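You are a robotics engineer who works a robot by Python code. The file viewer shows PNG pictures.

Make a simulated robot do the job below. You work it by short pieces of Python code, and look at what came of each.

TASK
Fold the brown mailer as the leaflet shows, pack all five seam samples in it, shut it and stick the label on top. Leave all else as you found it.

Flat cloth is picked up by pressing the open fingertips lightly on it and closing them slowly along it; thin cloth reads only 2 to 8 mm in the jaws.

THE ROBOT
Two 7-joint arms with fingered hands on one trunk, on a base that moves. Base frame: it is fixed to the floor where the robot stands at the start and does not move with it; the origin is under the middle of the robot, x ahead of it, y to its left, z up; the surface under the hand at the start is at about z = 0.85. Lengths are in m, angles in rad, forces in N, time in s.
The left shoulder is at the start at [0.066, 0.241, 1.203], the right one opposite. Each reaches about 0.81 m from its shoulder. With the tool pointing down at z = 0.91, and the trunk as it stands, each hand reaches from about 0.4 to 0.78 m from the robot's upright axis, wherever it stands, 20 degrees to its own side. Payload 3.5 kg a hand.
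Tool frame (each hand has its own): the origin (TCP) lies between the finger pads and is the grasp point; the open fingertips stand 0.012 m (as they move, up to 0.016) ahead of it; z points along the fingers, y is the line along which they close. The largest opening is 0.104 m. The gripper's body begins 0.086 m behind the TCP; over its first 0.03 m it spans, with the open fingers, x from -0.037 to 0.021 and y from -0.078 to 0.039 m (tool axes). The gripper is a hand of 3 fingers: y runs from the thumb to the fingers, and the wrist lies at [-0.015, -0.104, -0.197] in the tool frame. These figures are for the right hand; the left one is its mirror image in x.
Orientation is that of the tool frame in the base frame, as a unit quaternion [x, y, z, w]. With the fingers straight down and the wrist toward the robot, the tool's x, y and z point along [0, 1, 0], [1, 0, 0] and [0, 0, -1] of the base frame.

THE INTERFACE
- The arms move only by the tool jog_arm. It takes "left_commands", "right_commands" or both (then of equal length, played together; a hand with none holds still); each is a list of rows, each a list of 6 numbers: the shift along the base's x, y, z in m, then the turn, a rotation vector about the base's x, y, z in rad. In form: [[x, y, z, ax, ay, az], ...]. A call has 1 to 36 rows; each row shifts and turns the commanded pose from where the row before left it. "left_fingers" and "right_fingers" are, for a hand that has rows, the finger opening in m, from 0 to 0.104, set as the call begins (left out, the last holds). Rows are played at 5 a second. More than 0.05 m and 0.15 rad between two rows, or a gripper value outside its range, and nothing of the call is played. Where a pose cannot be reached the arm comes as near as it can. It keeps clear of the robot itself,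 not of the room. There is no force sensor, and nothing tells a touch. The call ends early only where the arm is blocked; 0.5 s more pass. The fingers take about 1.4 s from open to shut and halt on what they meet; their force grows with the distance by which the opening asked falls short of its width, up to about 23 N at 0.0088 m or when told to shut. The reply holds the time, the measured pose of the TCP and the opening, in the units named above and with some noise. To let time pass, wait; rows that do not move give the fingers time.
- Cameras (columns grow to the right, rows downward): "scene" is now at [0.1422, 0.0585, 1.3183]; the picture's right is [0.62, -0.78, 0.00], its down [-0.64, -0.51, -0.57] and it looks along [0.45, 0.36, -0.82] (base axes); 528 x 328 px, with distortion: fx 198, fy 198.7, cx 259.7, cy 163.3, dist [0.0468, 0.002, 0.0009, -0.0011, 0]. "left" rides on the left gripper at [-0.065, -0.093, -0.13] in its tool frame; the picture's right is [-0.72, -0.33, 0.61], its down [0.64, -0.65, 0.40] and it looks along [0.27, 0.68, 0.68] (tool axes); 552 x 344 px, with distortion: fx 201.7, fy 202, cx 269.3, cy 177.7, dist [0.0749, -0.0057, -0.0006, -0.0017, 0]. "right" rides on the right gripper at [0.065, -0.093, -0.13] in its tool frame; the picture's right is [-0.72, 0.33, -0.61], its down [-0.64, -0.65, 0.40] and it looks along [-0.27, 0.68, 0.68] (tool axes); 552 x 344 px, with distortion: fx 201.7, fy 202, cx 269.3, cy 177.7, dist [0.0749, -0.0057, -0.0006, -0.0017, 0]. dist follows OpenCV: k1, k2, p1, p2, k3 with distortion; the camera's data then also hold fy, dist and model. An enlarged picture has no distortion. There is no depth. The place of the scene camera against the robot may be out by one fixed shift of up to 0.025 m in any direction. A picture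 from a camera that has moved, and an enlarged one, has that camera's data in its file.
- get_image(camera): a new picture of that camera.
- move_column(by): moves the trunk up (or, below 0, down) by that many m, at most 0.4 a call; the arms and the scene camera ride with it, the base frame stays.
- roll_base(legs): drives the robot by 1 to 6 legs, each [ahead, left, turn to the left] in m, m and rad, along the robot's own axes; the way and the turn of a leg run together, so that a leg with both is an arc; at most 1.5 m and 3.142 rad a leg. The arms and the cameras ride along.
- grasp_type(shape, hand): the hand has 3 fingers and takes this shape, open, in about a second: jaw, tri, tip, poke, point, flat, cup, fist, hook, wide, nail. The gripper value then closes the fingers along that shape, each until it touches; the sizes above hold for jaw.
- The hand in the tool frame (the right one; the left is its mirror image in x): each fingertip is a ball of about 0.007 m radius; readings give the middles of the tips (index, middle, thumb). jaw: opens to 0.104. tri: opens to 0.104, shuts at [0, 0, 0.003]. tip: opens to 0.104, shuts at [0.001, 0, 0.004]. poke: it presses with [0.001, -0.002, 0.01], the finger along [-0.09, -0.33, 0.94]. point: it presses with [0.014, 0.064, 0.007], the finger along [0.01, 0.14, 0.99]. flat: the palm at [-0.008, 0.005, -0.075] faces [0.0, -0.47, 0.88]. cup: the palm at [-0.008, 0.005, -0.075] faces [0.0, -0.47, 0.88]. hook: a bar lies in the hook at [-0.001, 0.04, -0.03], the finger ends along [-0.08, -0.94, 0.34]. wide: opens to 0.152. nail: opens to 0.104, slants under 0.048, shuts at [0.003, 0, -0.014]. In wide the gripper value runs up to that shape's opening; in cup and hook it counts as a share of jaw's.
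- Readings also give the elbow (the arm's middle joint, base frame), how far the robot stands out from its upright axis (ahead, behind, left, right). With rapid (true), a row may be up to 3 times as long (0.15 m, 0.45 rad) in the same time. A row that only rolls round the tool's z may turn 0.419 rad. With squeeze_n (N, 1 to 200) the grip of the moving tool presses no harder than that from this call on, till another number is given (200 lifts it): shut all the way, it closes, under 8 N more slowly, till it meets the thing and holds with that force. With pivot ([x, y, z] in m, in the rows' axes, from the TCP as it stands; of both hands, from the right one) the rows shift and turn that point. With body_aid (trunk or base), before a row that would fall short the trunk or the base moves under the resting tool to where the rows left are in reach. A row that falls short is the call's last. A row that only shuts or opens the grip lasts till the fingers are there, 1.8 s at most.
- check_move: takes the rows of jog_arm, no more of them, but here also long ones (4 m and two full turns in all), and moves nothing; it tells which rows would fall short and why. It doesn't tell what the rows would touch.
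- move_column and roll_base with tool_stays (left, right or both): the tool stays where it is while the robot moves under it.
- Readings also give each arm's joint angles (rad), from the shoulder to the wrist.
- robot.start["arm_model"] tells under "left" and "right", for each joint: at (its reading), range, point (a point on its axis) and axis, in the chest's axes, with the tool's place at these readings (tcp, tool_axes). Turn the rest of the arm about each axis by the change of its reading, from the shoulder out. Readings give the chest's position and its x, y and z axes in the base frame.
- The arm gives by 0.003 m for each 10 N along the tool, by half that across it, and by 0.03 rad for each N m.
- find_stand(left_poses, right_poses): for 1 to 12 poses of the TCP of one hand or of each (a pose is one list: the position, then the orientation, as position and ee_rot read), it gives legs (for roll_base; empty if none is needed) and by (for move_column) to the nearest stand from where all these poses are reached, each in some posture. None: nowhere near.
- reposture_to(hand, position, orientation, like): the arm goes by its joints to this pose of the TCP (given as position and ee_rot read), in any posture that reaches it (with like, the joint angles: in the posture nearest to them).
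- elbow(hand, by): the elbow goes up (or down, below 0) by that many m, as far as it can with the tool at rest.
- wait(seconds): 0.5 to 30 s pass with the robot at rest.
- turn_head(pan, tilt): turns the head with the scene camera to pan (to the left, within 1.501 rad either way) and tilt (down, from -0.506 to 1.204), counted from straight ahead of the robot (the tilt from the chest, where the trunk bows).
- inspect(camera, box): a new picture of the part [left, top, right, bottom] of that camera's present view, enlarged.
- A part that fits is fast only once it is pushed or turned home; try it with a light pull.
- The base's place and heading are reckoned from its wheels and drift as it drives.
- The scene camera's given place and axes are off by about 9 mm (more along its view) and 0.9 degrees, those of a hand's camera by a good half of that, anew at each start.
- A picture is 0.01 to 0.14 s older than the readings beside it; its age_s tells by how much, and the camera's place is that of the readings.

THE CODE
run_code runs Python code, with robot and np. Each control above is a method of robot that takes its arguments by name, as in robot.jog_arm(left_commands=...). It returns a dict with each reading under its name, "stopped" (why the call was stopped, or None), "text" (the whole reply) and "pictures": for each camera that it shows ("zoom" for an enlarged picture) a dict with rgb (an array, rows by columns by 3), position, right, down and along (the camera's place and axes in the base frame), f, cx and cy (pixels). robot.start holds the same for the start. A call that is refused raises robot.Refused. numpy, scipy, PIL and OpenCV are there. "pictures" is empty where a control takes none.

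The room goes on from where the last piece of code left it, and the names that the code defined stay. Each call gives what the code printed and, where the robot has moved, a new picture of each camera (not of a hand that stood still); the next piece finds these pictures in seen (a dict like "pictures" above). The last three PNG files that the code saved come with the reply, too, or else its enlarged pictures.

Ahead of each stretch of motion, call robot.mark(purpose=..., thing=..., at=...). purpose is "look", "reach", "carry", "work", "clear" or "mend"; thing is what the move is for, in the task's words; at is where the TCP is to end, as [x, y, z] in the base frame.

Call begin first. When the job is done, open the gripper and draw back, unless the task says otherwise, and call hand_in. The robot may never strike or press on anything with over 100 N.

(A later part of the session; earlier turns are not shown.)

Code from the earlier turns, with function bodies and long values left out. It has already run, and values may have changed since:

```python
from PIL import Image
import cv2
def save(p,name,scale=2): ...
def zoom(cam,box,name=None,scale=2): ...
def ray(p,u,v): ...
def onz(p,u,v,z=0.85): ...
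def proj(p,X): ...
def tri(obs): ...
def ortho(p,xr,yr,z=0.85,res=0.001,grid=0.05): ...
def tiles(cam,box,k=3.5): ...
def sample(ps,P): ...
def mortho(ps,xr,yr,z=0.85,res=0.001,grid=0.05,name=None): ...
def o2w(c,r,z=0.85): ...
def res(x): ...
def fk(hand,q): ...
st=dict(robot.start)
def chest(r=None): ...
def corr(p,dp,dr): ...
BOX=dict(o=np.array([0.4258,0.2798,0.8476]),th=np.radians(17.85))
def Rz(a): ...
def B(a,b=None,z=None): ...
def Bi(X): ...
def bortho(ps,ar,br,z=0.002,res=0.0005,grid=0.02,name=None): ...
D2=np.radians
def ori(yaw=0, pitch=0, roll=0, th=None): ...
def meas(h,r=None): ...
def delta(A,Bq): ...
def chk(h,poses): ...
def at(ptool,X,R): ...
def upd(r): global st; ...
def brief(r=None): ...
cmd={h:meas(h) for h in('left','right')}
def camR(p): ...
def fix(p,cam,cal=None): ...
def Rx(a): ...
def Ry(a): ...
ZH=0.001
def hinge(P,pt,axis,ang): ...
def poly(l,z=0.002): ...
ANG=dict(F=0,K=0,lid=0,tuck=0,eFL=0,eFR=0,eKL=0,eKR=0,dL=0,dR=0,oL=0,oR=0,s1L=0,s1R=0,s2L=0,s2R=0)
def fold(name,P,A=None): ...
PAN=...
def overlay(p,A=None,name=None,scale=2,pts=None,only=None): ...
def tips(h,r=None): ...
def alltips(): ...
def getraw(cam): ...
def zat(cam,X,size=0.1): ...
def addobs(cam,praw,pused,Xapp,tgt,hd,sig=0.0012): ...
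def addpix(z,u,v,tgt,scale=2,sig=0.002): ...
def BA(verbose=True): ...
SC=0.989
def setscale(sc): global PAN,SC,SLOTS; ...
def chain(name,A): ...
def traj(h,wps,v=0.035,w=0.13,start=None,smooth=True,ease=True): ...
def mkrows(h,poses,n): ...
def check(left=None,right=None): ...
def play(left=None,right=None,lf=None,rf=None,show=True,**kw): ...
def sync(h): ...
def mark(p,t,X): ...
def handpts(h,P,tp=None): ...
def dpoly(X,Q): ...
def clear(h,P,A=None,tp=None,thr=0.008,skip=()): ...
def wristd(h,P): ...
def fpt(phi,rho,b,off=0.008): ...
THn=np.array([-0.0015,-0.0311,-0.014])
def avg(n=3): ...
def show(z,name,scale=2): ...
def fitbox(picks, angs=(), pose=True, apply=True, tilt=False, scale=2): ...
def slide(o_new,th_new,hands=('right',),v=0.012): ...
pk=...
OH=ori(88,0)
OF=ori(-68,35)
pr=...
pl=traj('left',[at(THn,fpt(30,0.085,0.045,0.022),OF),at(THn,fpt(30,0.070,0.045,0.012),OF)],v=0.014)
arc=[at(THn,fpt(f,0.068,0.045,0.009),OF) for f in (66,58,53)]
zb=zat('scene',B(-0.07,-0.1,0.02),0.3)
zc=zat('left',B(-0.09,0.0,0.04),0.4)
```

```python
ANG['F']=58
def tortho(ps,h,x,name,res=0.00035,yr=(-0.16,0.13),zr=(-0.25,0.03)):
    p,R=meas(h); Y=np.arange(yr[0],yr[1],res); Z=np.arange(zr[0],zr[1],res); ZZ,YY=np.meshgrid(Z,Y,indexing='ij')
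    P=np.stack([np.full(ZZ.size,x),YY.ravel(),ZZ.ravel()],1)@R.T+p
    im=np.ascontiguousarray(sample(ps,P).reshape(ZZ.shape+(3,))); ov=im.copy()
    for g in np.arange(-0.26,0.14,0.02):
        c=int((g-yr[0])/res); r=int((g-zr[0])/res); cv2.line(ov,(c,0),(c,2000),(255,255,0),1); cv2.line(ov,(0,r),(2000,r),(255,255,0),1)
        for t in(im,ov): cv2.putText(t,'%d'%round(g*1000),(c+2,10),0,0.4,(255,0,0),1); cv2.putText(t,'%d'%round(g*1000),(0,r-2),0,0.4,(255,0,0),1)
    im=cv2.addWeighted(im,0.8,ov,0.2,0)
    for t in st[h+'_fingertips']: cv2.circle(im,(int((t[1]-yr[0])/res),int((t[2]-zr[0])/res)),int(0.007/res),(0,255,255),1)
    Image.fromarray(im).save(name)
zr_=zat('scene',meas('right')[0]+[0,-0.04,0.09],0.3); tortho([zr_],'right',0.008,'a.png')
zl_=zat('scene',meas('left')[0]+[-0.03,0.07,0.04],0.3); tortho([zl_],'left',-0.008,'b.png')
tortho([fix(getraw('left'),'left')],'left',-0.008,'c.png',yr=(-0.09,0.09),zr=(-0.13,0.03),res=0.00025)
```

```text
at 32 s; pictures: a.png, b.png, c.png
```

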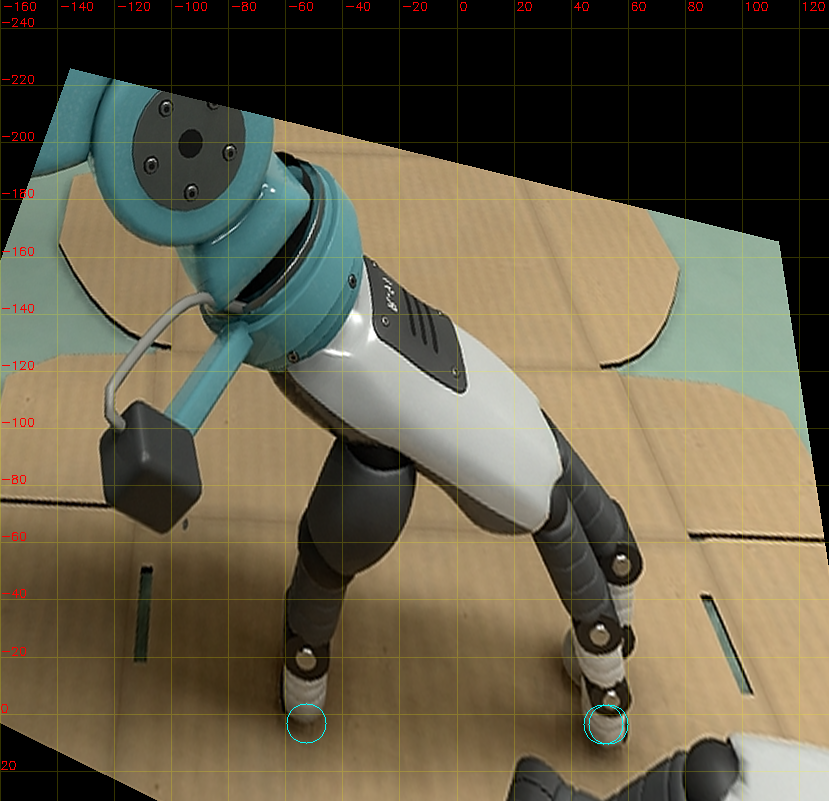

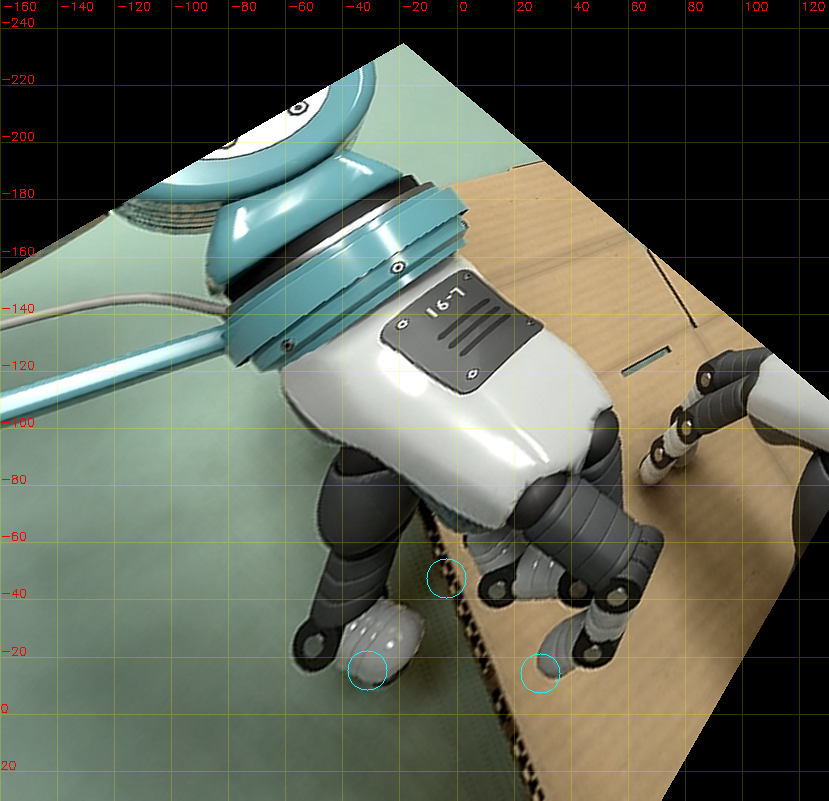

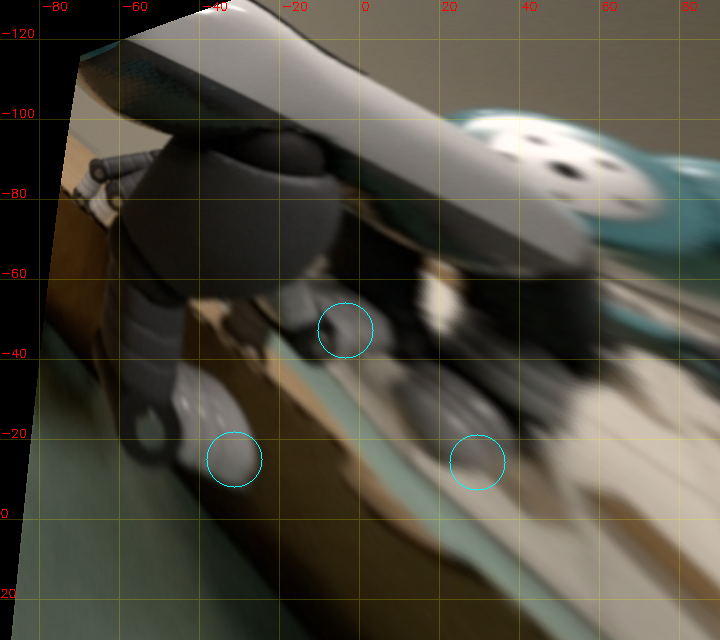

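```python
ps=fix(getraw('scene'),'scene')
lb=onz(ps,366,132,BOX['o'][2]+0.002); o,d=ray(ps,424,8); t=(Bi(lb)[1]+0.015-Bi(o)[1])/(d@Rz(BOX['th']))[1]; lt=o+d*t; print('leaflet',Bi(lb),Bi(lt))
e1=Rz(D2(-3))@np.array([0,-1,0]); LEAF=np.array([lb,lt,lt+e1*0.42,lb+e1*0.42])
def handpts(h,P,tp=None,shape=None):
    s=1 if h=='right' else -1; tp=np.array(st[h+'_fingertips'] if tp is None else tp,float); m=np.array([s,1,1]); S=[]
    def cap(a,b,r0,r1,n,lab):
        for t in np.linspace(0,1,n): S.append((lab,np.array(a)*(1-t)+np.array(b)*t,r0*(1-t)+r1*t))
    def knee(root,tip,l1,l2,sg):
        v=tip-root; L=np.linalg.norm(v); L=min(L,l1+l2-1e-4); u=v/np.linalg.norm(v); a=(l1*l1-l2*l2+L*L)/(2*L); hh=np.sqrt(max(l1*l1-a*a,0)); nn=np.array([0,u[2],-u[1]])*sg
        return root+u*a+nn*hh
    tb=np.array([0.002*s,-0.030,-0.084]); ip=knee(tb,tp[2],0.0675,0.0225,-1)
    cap(ip*0.5+tp[2]*0.5,ip,0.008,0.009,2,'thumb'); mc=ip*0.5+tb*0.5; cap(ip,mc,0.009,0.011,4,'thumb'); cap(mc*0.6+tb*0.4,tb,0.016,0.018,3,'thenar')
    for i,xk in((0,0.012),(1,-0.017)):
        kn=np.array([xk*s,0.026,-0.076]); pip=knee(kn,tp[i],0.048,0.038,1); cap(tp[i]*0.6+pip*0.4,pip,0.008,0.009,3,'finger'); cap(pip,kn,0.009,0.011,4,'finger')
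    for xx in(-0.014,0.009): cap(np.array([xx,0.018,-0.080])*m,np.array([xx-0.004,-0.045,-0.122])*m,0.015,0.021,5,'palm')
    cap(np.array([-0.015,-0.068,-0.149])*m,np.array([-0.015,-0.104,-0.197])*m,0.036,0.042,3,'wrist')
    S.append(('cam',np.array([0.068,-0.101,-0.138])*m,0.022)); cap(np.array([0.02,-0.08,-0.145])*m,np.array([0.06,-0.098,-0.138])*m,0.008,0.008,3,'cam')
    return [(l,P[0]+P[1]@c,r) for l,c,r in S]
def clear(h,P,A=None,tp=None,thr=0.006,skip=(),tilt=0):
    out={}; FP={k:fold(k,v,A) for k,v in PAN.items() if k not in skip}
    if tilt: FP={k:hinge(v,(-0.0775*SC,0,0),(0,-1,0),tilt) for k,v in FP.items()}
    FP['leaf']=Bi(LEAF)
    for l,X,r in handpts(h,P,tp):
        Xb=Bi(X)
        for k,Q in FP.items():
            d=dpoly(Xb,Q)-r-0.001
            if d<(0.025 if k=='leaf' else thr): out[l+'/'+k]=round(min(out.get(l+'/'+k,9),d),3)
        if Xb[2]-r<thr: out[l+'/table']=round(min(out.get(l+'/table',9),Xb[2]-r),3)
    return {k:float(v) for k,v in out.items()}
def handgap(PL,PR,tl=None,tr=None):
    A=handpts('left',PL,tl);Bq=handpts('right',PR,tr)
    return min((round(float(np.linalg.norm(a[1]-b[1])-a[2]-b[2]),3),a[0],b[0]) for a in A for b in Bq)
TPo=np.array([[0.006,0.0585,0.003],[-0.011,0.059,0.004],[0,-0.0585,0.002]])
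def kpt(phi,rho,b,off=0.0085,tilt=0):
    f=D2(phi); p=np.array([[0.0775*SC+rho*np.cos(f)+off*np.sin(f),b,ZH+rho*np.sin(f)-off*np.cos(f)]])
    return B(hinge(p,(-0.0775*SC,0,0),(0,-1,0),tilt)[0])
def fork(psi,gam):
    f=D2(psi); u=np.array([np.cos(f),0,np.sin(f)]); n=np.array([-np.sin(f),0,np.cos(f)]); b=np.array([0,1.,0]); g=D2(gam)
    z=b*np.cos(g)+n*np.sin(g); y=-n*np.cos(g)+b*np.sin(g); return Rz(BOX['th'])@np.array([u,y,z]).T
FM=(TPo[0]+TPo[1])/2
for tilt,phi,psi,gam in((22,-5,20,40),(22,-5,45,40),(22,-5,60,45),(0,55,55,40),(0,90,90,40),(0,120,115,50),(0,140,135,65),(0,160,155,82),(0,174,170,93)):
    P=at(FM,kpt(phi,0.06,-0.098,tilt=tilt),fork(psi,gam)); print(tilt,phi,psi,gam,Bi(P[0]+P[1]@FM),round(wristd('right',P),3),clear('right',P,dict(K=phi,F=40,lid=0 if phi<150 else -(phi-150)),TPo,tilt=tilt))
```

```text
leaflet [ 0.1658 -0.276   0.002 ] [ 0.2324 -0.261   0.2847]
22 -5 20 40 [ 0.125  -0.098   0.0678] 0.564 {'wrist/leaf': 0.011, 'cam/leaf': -0.014}
22 -5 45 40 [ 0.125  -0.098   0.0678] 0.57 {'finger/K': 0.001, 'finger/lid': 0.004, 'finger/eKR': 0.002, 'finger/dR': 0.005, 'wrist/leaf': 0.006, 'cam/leaf': 0.017}
22 -5 60 45 [ 0.125  -0.098   0.0678] 0.596 {'finger/K': -0.001, 'finger/lid': 0.002, 'finger/eKR': 0.0, 'finger/dR': 0.003, 'palm/leaf': 0.018, 'wrist/leaf': -0.019, 'wrist/table': 0.002, 'cam/leaf': 0.019}
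0 55 55 40 [ 0.118  -0.098   0.0453] 0.579 {'finger/K': 0.006, 'wrist/leaf': 0.005, 'wrist/table': -0.009}
0 90 90 40 [ 0.0851 -0.098   0.061 ] 0.549 {'finger/K': 0.006}
0 120 115 50 [ 0.054  -0.098   0.0572] 0.551 {'wrist/leaf': 0.024}
0 140 135 65 [ 0.0361 -0.098   0.0461] 0.546 {'wrist/leaf': 0.017}
0 160 155 82 [ 0.0232 -0.098   0.0295] 0.509 {}
0 174 170 93 [ 0.0179 -0.098   0.0157] 0.464 {}
at 32 s; pictures: none, as the robot has not moved
```

```python
OH=ori(86.7,0)
pr=traj('right',[(B(0.012,0.0,0.017),ori(88,0)),(B(-0.05,0.0,0.017),OH),(B(-0.071,0.0,0.017),OH),(B(-0.126,0.004,0.017),OH)],v=[0.008,0.022,0.012,0.012],smooth=False)
pl=traj('left',[(B(-0.145,0.06,0.09),ori(-72,28)),(B(-0.165,0.17,0.125),ori(-85,5))],v=0.03)
pr=[cmd['right']]*1+pr
print([handgap(pl[min(i,len(pl)-1)],pr[i]) for i in range(len(pr))])
mark('mend','brown mailer: draw it clear of the leaflet',pr[-1][0])
if check(pl,pr):
    play(pl,pr,lf=0.06)
    BOX['o']=B(-0.055,0.004,0)
    zb=zat('scene',B(0.0,0.0,0.02),0.65); overlay(zb,name='a.png',pts=alltips()); show(zb,'b.png')
```

```text
[(0.083, 'finger', 'cam'), (0.101, 'finger', 'cam'), (0.115, 'finger', 'palm'), (0.11, 'finger', 'finger'), (0.109, 'finger', 'finger'), (0.113, 'finger', 'finger'), (0.122, 'finger', 'finger'), (0.123, 'finger', 'finger'), (0.116, 'finger', 'finger'), (0.11, 'finger', 'finger'), (0.105, 'finger', 'finger'), (0.101, 'finger', 'finger'), (0.099, 'finger', 'finger')]
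left: every row is in reach
right: every row is in reach
left box [-0.1642  0.1699  0.1277] err [ 0.0008 -0.0001  0.0027] rot [-0.005   0.006  -0.0016] w 0.0598 nail q [0.766, 0.712, -0.384, 1.895, 1.672, -1.747, -0.908]
    tips [[-0.1611, 0.1345, 0.1361], [-0.155, 0.1787, 0.1746], [-0.1676, 0.2074, 0.1303]] elbow [-0.3993  0.3436  0.1772]
right box [-0.1258  0.0036  0.0176] err [ 0.0002 -0.0004  0.0006] rot [ 0.002  -0.0001  0.0014] w 0.0914 jaw q [1.614, 0.419, -1.951, 1.944, 0.977, -0.627, 0.576]
    tips [[-0.1281, 0.0566, 0.014], [-0.1117, 0.0545, 0.0132], [-0.1287, -0.0491, 0.0143]] elbow [-0.0692 -0.3603  0.3189]
stopped None t 35.6
at 36 s; pictures: scene, right, left, a.png, b.png
```

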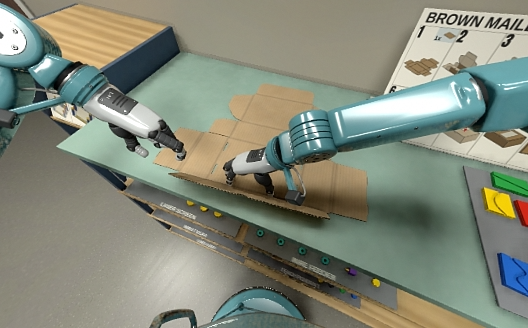

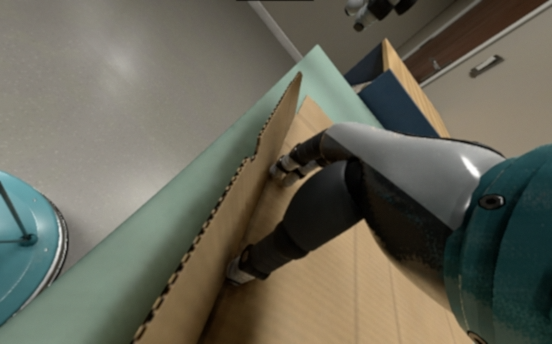

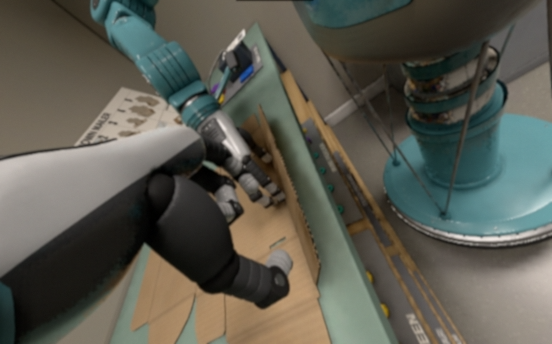

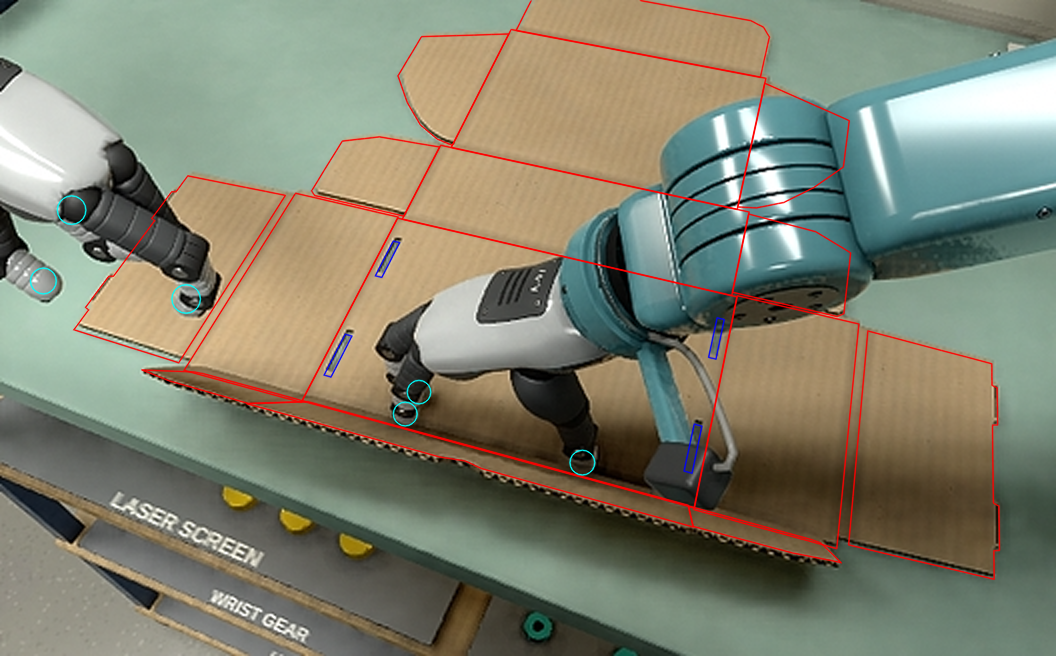

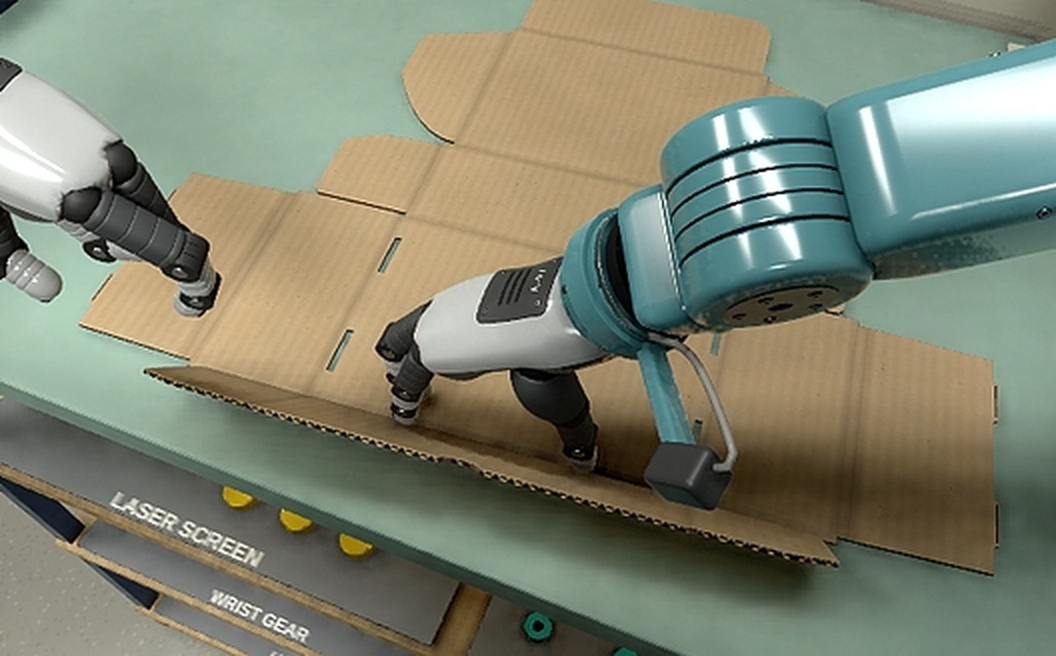

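```python
pk=[(zb,389,255,'base',40.8,112.6),(zb,338,351,'base',-40.8,112.6),(zb,192,174,'iL',71.5,281.5),(zb,79,325,'iL',-71.5,281.5),(zb,993,574,'iR',-71.5,-281.5),(zb,993,361,'iR',71.5,-281.5),(zb,838,565,'eFR',-138,-189),(zb,146,371,'eFL',-138,189),(zb,401,76,'dL',221,177)]
fitbox(pk,['F']); print(BOX)
def fk2(psi,gam,sig): return Rz(BOX['th'])@Rx(-D2(sig))@Rz(-BOX['th'])@fork(psi,gam)
KS=[(55,50,42,12),(70,68,42,14),(90,88,42,16),(105,100,46,16),(120,113,52,14),(135,128,62,10),(150,145,76,5),(162,160,86,2),(174,172,93,0)]
Oin=fk2(35,42,6)
Pin=at(FM,kpt(-5,0.058,-0.098,off=0.012,tilt=20),Oin); Ppre=(Pin[0]+Rz(BOX['th'])@[0,-0.115,0.0],Oin)
print('in',Bi(Pin[0]+Oin@FM),clear('right',Pin,dict(K=-5,F=40),TPo,tilt=20),clear('right',Pin,dict(K=54),TPo),'pre',clear('right',Ppre,dict(K=-5,F=40),TPo,tilt=20),clear('right',Ppre,{},TPo),clear('right',Ppre,dict(K=-3,F=40),TPo,tilt=10))
KP=[]
for phi,psi,gam,sig in KS:
    P=at(FM,kpt(phi,0.062,-0.098),fk2(psi,gam,sig)); KP.append(P); print(phi,round(wristd('right',P),3),clear('right',P,dict(K=phi,lid=0 if phi<150 else -(phi-150)*1.5),TPo))
pr=traj('right',[(B(-0.055,-0.02,0.05),ori(88,0)),(B(0.0,-0.16,0.085),ori(70,0,35)),(B(0.05,-0.235,0.10),fk2(85,42,12)),Ppre])
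print(len(pr),[clear('right',P,None,TPo) for P in pr]); check(right=pr+[Pin]+KP)
```

```text
move [ 0.0027 -0.0006] turn -0.16  {'F': 54.7} res mm [0.7 1.5 1.4 1.1 1.  0.2 0.9 1.2 2.1]
{'o': array([0.4232, 0.2942, 0.8514]), 'th': np.float64(0.05136860222110441)}
in [ 0.1262 -0.098   0.0568] {'finger/K': 0.006, 'finger/eKR': 0.006} {'finger/K': 0.001, 'finger/eKR': 0.001} pre {} {} {}
55 0.514 {'finger/K': 0.004, 'finger/eKR': 0.004}
70 0.497 {'finger/K': 0.005, 'finger/eKR': 0.005}
90 0.474 {'finger/K': 0.006}
105 0.475 {}
120 0.482 {}
135 0.49 {}
150 0.48 {}
162 0.445 {}
174 0.408 {}
23 [{}, {}, {}, {}, {}, {}, {}, {}, {}, {}, {}, {}, {}, {}, {}, {}, {}, {}, {}, {}, {}, {}, {}]
right: every row is in reach
at 36 s; pictures: scene
```

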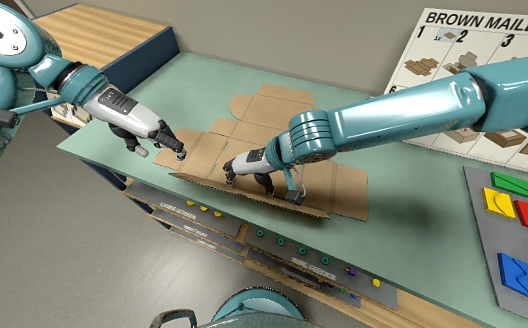

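```python
OL=ori(-90,0); LM=np.array([0,0,0.002])
def fin(phi,rho,b,off=0.008): return fpt(phi,rho,b,-off)
pl=traj('left',[(B(-0.10,0.10,0.115),OL),at(LM,fin(55,0.062,-0.01,0.03),OL),at(LM,fin(55,0.062,-0.01,0.012),OL)],v=[0.03,0.025,0.012])
pl=[cmd['left']]*4+pl
lev=[at(LM,fin(f,0.062,-0.01),OL) for f in(52,46,40,34,28,23,20)]
print([handgap(pl[min(i,len(pl)-1)],pr[i],None,TPo)[0] for i in range(len(pr))],len(pl))
if check(pl+lev,pr):
    mark('reach','brown mailer: back wall (right), front wall as a lever (left)',pr[-1][0])
    play(pl,pr,lf=0.085,rf=0.104,show=False)
    mark('work','brown mailer: tip the blank up by its front wall',lev[-1][0])
    play(left=lev)
    zb=zat('scene',B(0.03,0.0,0.04),0.7); show(zb,'a.png')
```

```text
[0.098, 0.111, 0.137, 0.167, 0.183, 0.184, 0.183, 0.177, 0.171, 0.167, 0.169, 0.179, 0.199, 0.216, 0.227, 0.232, 0.239, 0.247, 0.254, 0.259, 0.264, 0.267, 0.269] 14
left: every row is in reach
right: every row is in reach
left box [-0.1322 -0.0106  0.0316] err [ 0.     -0.0006 -0.0001] rot [ 0.      0.     -0.0014] w 0.0851 nail q [0.726, 0.435, -0.855, 2.025, 1.241, -1.522, -0.684]
    tips [[-0.1324, -0.0582, 0.0281], [-0.1226, -0.007, 0.0791], [-0.1322, 0.041, 0.0284]] elbow [-0.3131  0.2647  0.1307]
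right box [ 0.1048 -0.251   0.097 ] err [ 0.0003 -0.      0.0007] rot [ 0.0025  0.0006 -0.002 ] w 0.0968 jaw q [0.789, 0.89, -1.018, 0.977, 2.88, -1.337, 0.499]
    tips [[0.1323, -0.2135, 0.0634], [0.1189, -0.2123, 0.0535], [0.0796, -0.2863, 0.1376]] elbow [-0.1206 -0.5173  0.1984]
stopped None t 42.9
at 44 s; pictures: scene, right, left, a.png
```

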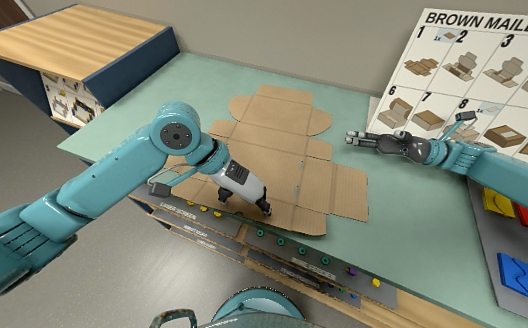

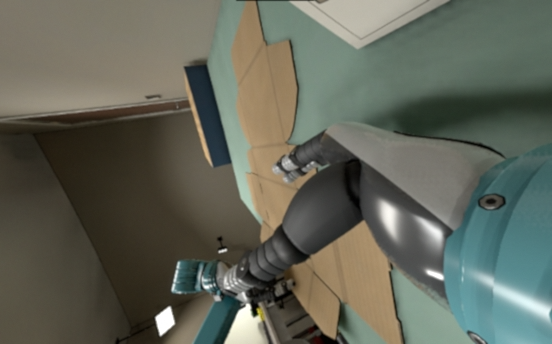

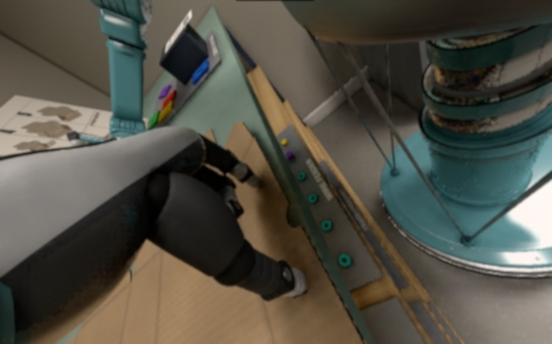

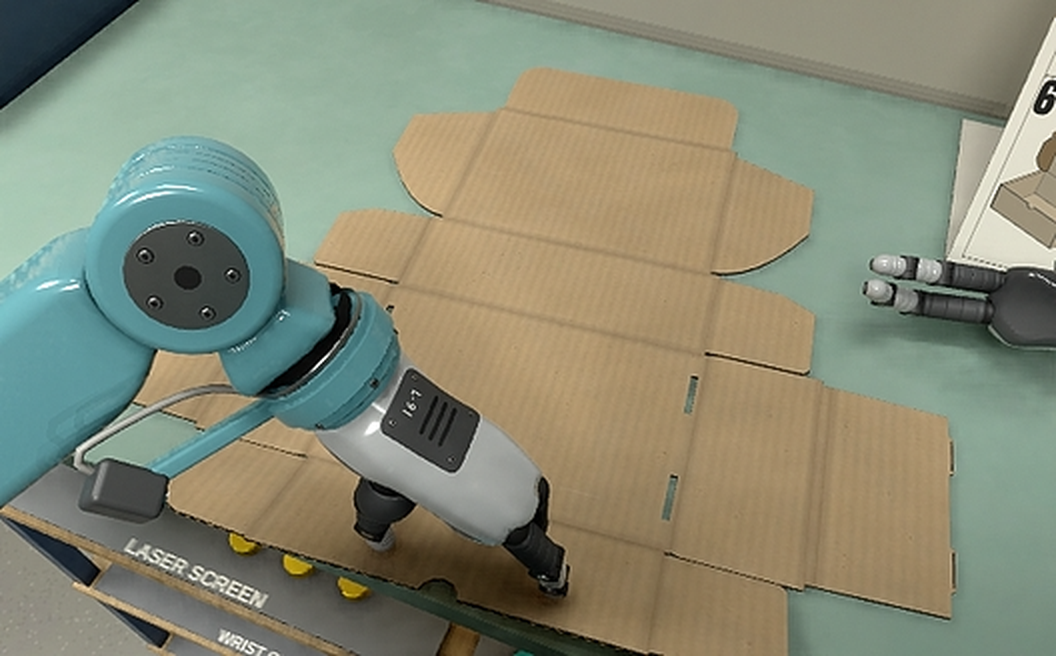

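```python
pk=[(zb,691,394,'base',40.8,-112.6),(zb,670,497,'base',-40.8,-112.6),(zb,951,618,'iR',-71.5,-281.5),(zb,948,416,'iR',71.5,-281.5),(zb,394,150,'dL',221,177),(zb,414,114,'dL',274,177),(zb,813,189,'dR',274,-177),(zb,809,235,'dR',221,-177),(zb,133,403,'iL',-71.5,281.5)]
fitbox(pk,['K'],tilt=True,apply=False); fitbox(pk,[],apply=False)
zr=zat('right',B(0.1,-0.15,0.02),0.5); overlay(zr,dict(F=20),name='a.png')
zc=zat('left',B(-0.1,-0.1,0.02),0.5); overlay(zc,dict(F=20),name='b.png',pts=tips('left'));
```

```text
move [ 0.0073 -0.0048] turn 1.12 [-0.0201 -0.0018 -0.1119] {'K': -4.8} res mm [3.1 3.8 6.2 2.9 4.3 4.3 1.4 2.9 8.2]
move [-0.0022 -0.0046] turn 0.93  {} res mm [ 4.1  4.7  4.9  3.2  1.1  1.3  2.3  2.4 23.9]
at 48 s; pictures: a.png, b.png
```

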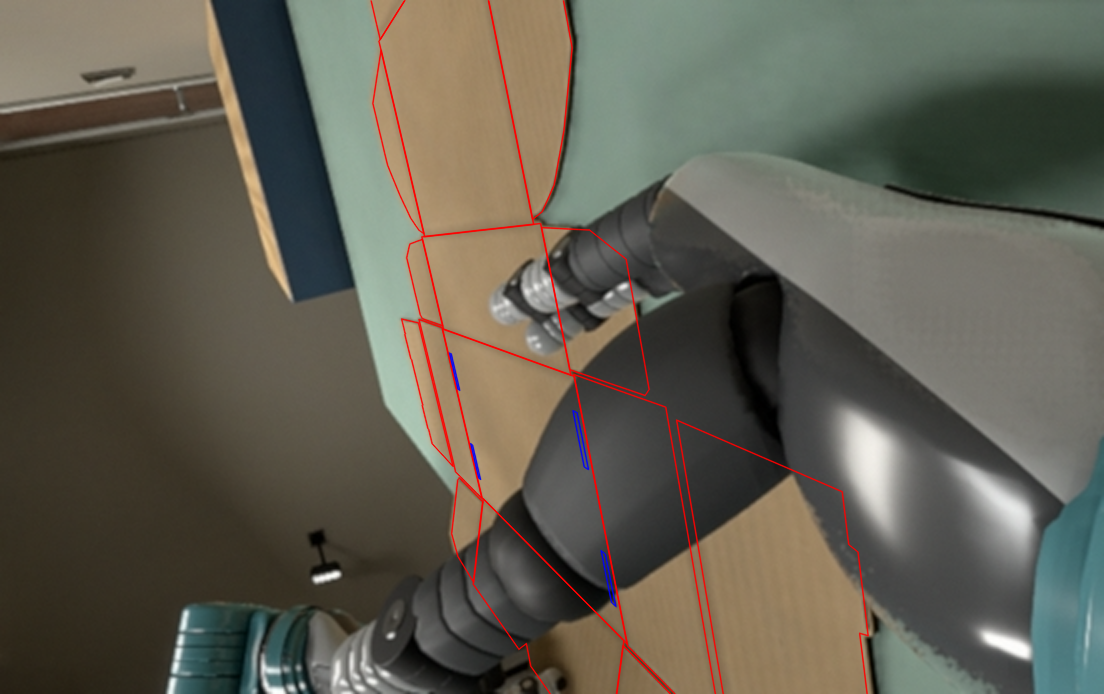

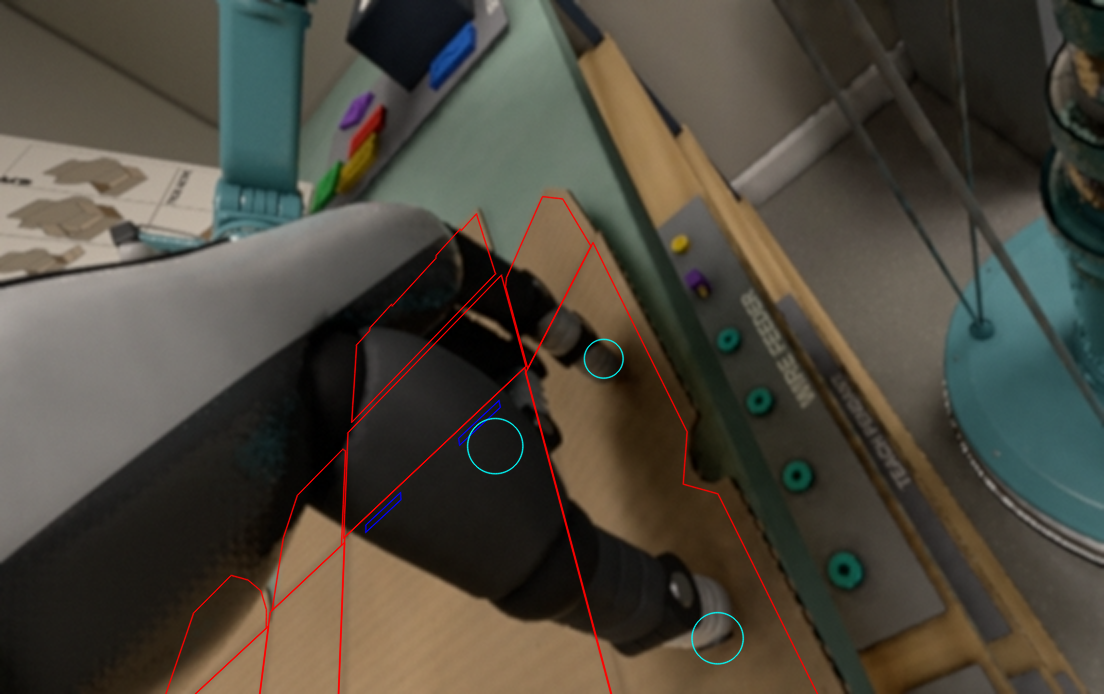

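```python
fitbox(pk[:-1],[])
OLh=ori(-88,0,18)
pl=traj('left',[at(LM,fin(50,0.05,-0.012,0.014),OL),at(LM,B(-0.06,-0.018,0.04),ori(-89,0,8)),at(LM,B(-0.03,-0.02,0.018),OLh),at(LM,B(-0.03,-0.02,0.0045),OLh)],v=[0.012,0.02,0.02,0.005])
TNr=np.array([0.0015,-0.0311,-0.014]); TPn=np.array([[0.001,0.0293,-0.0144],[-0.0096,-0.0036,-0.0475],[0.0015,-0.0311,-0.014]])
E=np.array([0.205,-0.1655]); nin=np.array([np.cos(D2(56)),np.sin(D2(56))])
OS=ori(58,7)
Ps=at(TNr,B(*(E-nin*0.018),0.022),OS)
pr=traj('right',[(B(0.13,-0.225,0.10),fk2(100,50,18)),(B(0.19,-0.17,0.06),ori(58,4,20)),Ps])
print(len(pl),len(pr),[clear('right',P,None,TPo) for P in pr[:-6]],[clear('right',P,None,TPn) for P in pr[-6:]],clear('left',pl[-1],dict(K=125)))
if check(pl,pr):
    mark('reach','brown mailer: lid side flap (right), base (left)',Ps[0])
    upd(robot.grasp_type(shape='nail',hand='right'))
    play(pl,pr,rf=0.046); print(st['right_fingertips'])
    zb=zat('scene',B(0.0,0.0,0.02),0.7); overlay(zb,name='a.png',pts=alltips())
    zr=zat('right',tips('right')[2],0.12); overlay(zr,name='b.png',pts=tips('right'))
```

```text
move [-0.0025 -0.0006] turn 0.4  {} res mm [0.3 0.3 0.3 0.5 1.2 0.7 1.4 1. ]
11 20 [{}, {}, {'wrist/leaf': 0.018}, {'wrist/leaf': 0.009}, {'wrist/leaf': 0.001}, {'wrist/leaf': -0.006}, {'wrist/leaf': -0.011}, {'wrist/leaf': -0.015}, {'palm/leaf': 0.024, 'wrist/leaf': -0.018}, {'palm/leaf': 0.023, 'wrist/leaf': -0.016}, {'palm/leaf': 0.023, 'wrist/leaf': -0.011}, {'palm/leaf': 0.022, 'wrist/leaf': -0.006}, {'palm/leaf': 0.021, 'wrist/leaf': -0.0}, {'palm/leaf': 0.021, 'wrist/leaf': 0.006}] [{'palm/leaf': 0.023, 'wrist/leaf': 0.014}, {'wrist/leaf': 0.019}, {'wrist/leaf': 0.025}, {}, {}, {}] {'thumb/base': 0.003, 'thumb/table': 0.006, 'finger/base': 0.006, 'wrist/lid': -0.018, 'wrist/tuck':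 -0.028, 'wrist/dL': 0.001}
left: every row is in reach
right: every row is in reach
left box [-0.0316 -0.0202  0.0125] err [-0.001  -0.0001  0.0061] rot [ 0.0011 -0.0036  0.0021] w 0.0868 nail q [0.752, 0.353, -0.894, 1.845, 1.009, -1.267, -0.894]
    tips [[-0.0285, -0.0703, 0.0089], [-0.0381, -0.0172, 0.0594], [-0.0335, 0.0308, 0.0094]] elbow [-0.2913  0.2493  0.1275]
right box [ 0.2146 -0.1547  0.0122] err [ 0.0011 -0.0011  0.0003] rot [-0.0015 -0.0036  0.0016] w 0.0452 nail q [1.121, 0.668, -1.105, 1.248, 1.37, -0.766, -0.361]
    tips [[0.2292, -0.1305, 0.0297], [0.2168, -0.1675, 0.0582], [0.196, -0.182, 0.0231]] elbow [-0.0579 -0.4443  0.2267]
stopped None t 56.8
[[0.0003, 0.0302, -0.0139], [-0.0089, -0.004, -0.0468], [0.0013, -0.0314, -0.0149]]
at 57 s; pictures: scene, right, left, a.png, b.png
```

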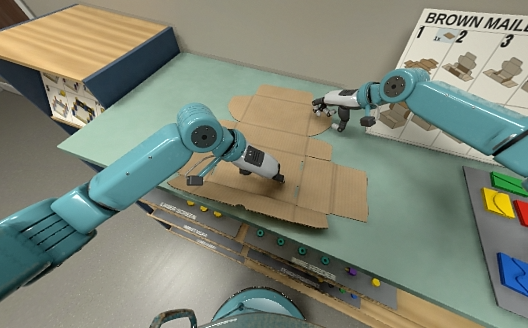

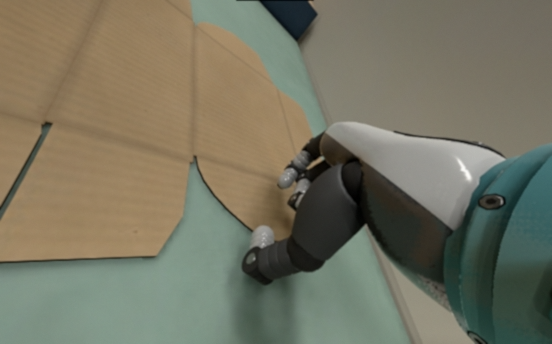

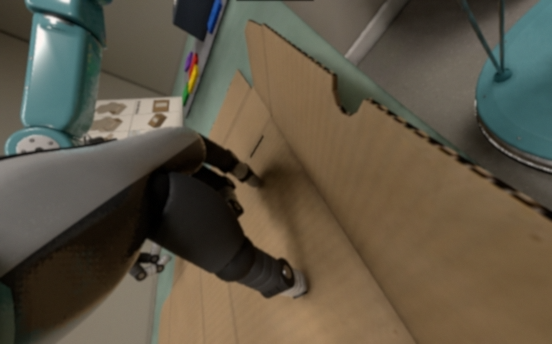

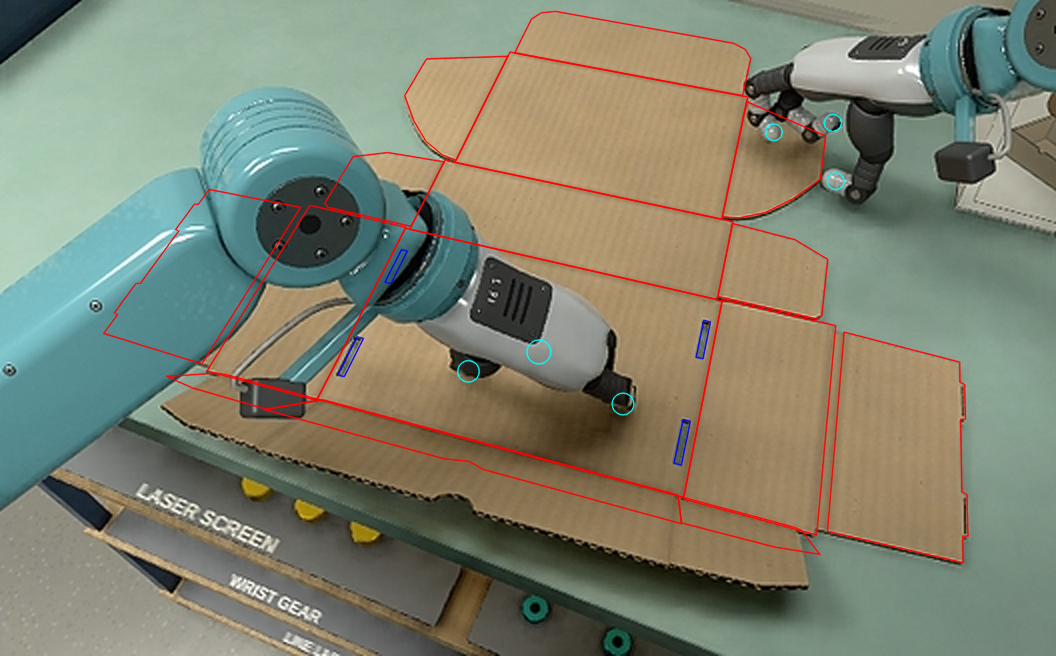

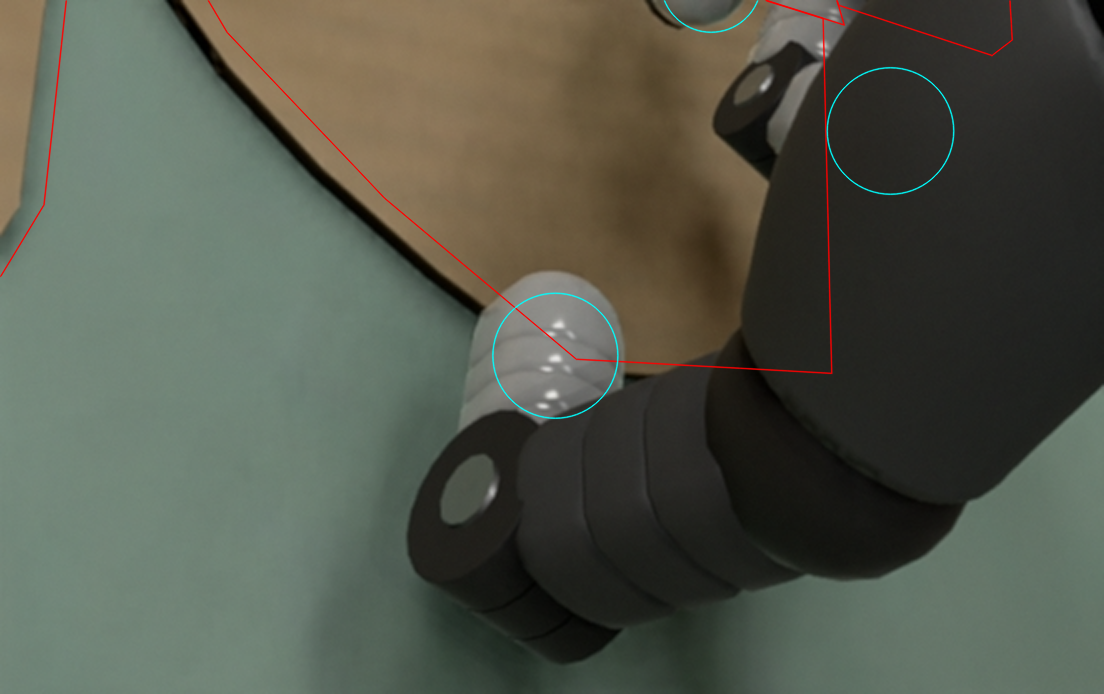

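```python
p2=fix(getraw('scene'),'scene'); 
a_=ps['rgb'][0:70,400:528].astype(float).mean(2); b_=p2['rgb'][0:70,400:528].astype(float).mean(2)
print('leaflet shift px',cv2.phaseCorrelate(a_[:55],b_[:55]))
fitbox([(zb,807,588,'eFR',-138,-189),(zb,161,408,'eFL',-138,189)],['F'],pose=False)
z1=zat('scene',B(-0.12,-0.15,0.03),0.2); overlay(z1,name='a.png')
avg(1); robot.wait(seconds=6); 
z2=zat('scene',B(-0.12,-0.15,0.03),0.2); overlay(z2,name='b.png');
Image.fromarray(np.hstack([ps['rgb'][0:170,350:528],p2['rgb'][0:170,350:528]])).resize((1068,510)).save('c.png')
```

```text
leaflet shift px ((-0.9480623095462164, 0.6692179935364244), 0.9191736219905826)
move [35.8496] turn None  {'F': 35.8} res mm [1.  0.4]
left err [-0.0009 -0.0001  0.006 ] rot [-0.0009 -0.0036  0.0018] tips [[-0.0284, -0.0702, 0.0089], [-0.038, -0.017, 0.0593], [-0.0334, 0.0309, 0.0092]]
right err [ 0.0012 -0.0012  0.0004] rot [-0.0008 -0.0016 -0.0002] tips [[0.2294, -0.1306, 0.0298], [0.217, -0.1677, 0.0583], [0.1961, -0.182, 0.0233]]
at 63 s; pictures: scene, a.png, b.png, c.png
```

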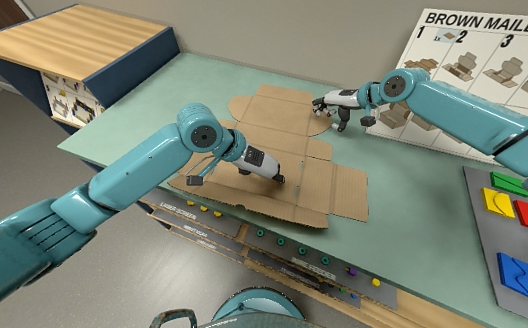

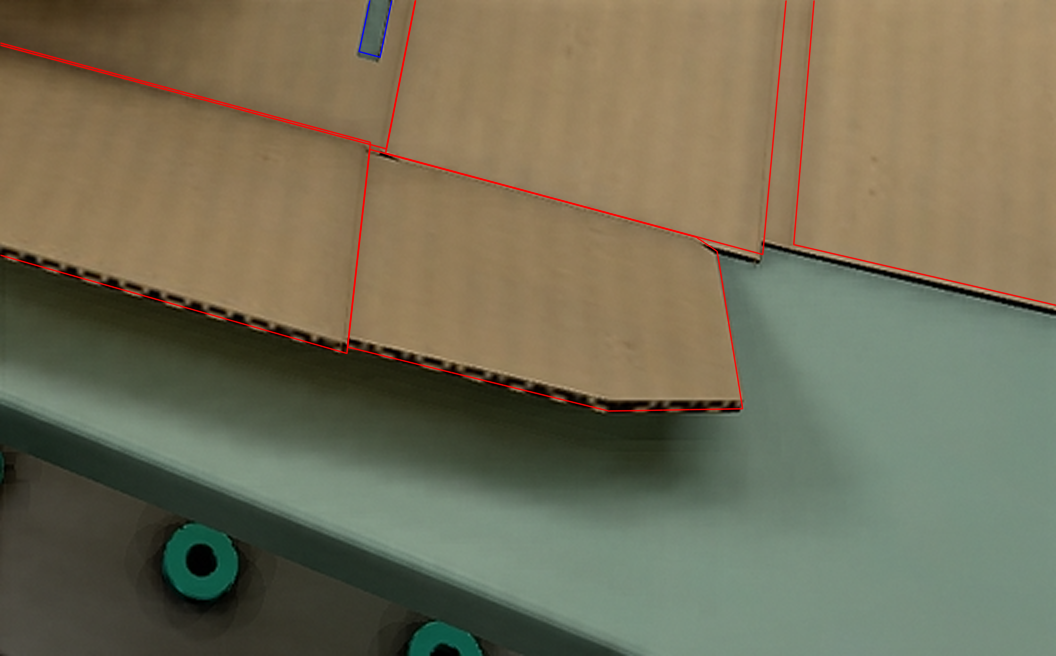

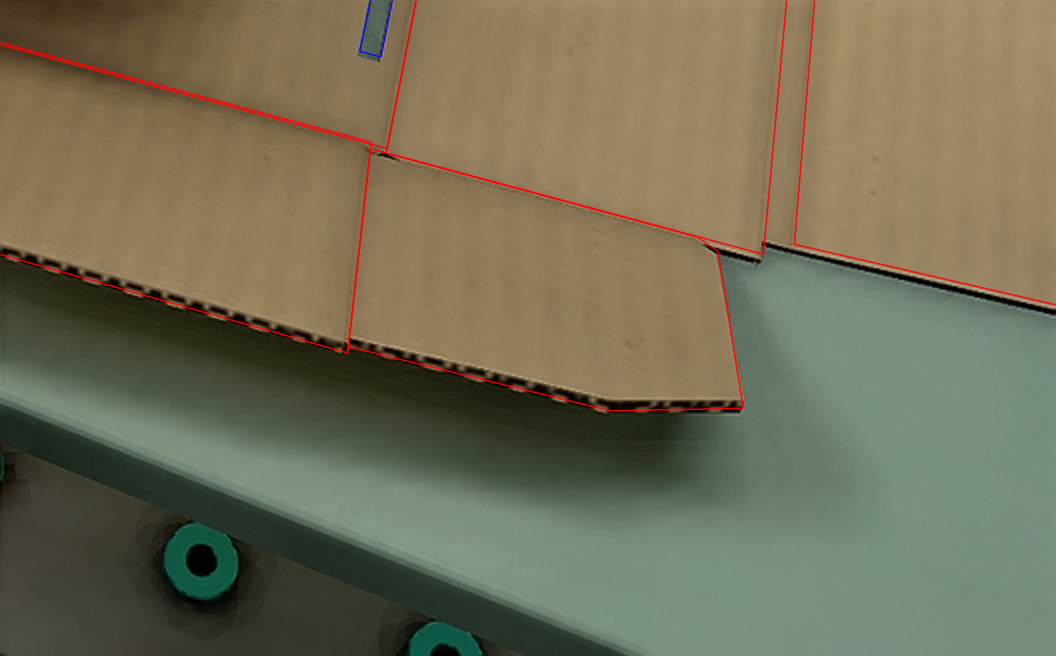

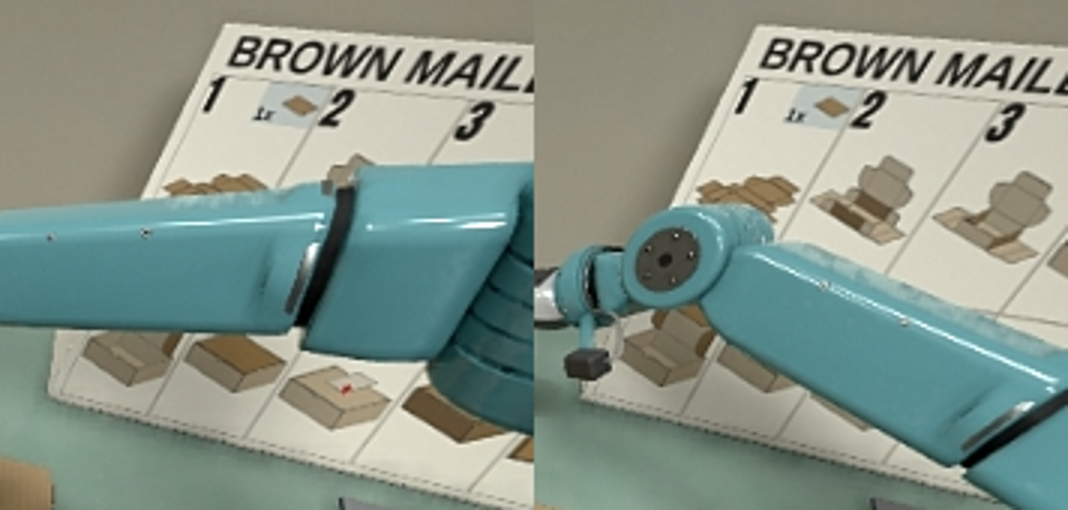

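```python
TNr=np.array([0.0013,-0.0314,-0.0147])
pr=traj('right',[at(TNr,B(*(E-nin*0.017),0.010),OS),at(TNr,B(*(E-nin*0.015),0.005),OS),at(TNr,B(*(E-nin*0.0045),0.005),OS)],v=[0.006,0.003,0.004],smooth=False,ease=False)
mark('work','brown mailer: nail under the lid flap',pr[-1][0])
play(right=pr); print(st['right_fingertips'])
zr=zat('right',tips('right')[2],0.08); overlay(zr,name='b.png',pts=tips('right'))
zs=zat('scene',tips('right')[2],0.1); show(zs,'a.png')
```

```text
left box [-0.0317 -0.0204  0.0126] err [-0.0011 -0.0003  0.0062] rot [-0.0003 -0.0036 -0.0022] w 0.0848 nail q [0.752, 0.353, -0.895, 1.843, 1.011, -1.267, -0.897]
    tips [[-0.0285, -0.0681, 0.0089], [-0.0382, -0.0173, 0.0595], [-0.0318, 0.0307, 0.0098]] elbow [-0.2913  0.2493  0.1275]
right box [ 0.2212 -0.1443 -0.0046] err [ 0.0001 -0.0024  0.0012] rot [-0.0053 -0.0024  0.0016] w 0.0458 nail q [1.117, 0.6, -1.105, 1.145, 1.375, -0.749, -0.414]
    tips [[0.2358, -0.1201, 0.0128], [0.2235, -0.157, 0.0414], [0.2026, -0.1716, 0.0065]] elbow [-0.0569 -0.4272  0.2214]
stopped None t 65.2
[[0.0003, 0.0302, -0.0139], [-0.0089, -0.004, -0.0468], [0.0013, -0.0314, -0.0149]]
at 65 s; pictures: scene, right, b.png, a.png
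```

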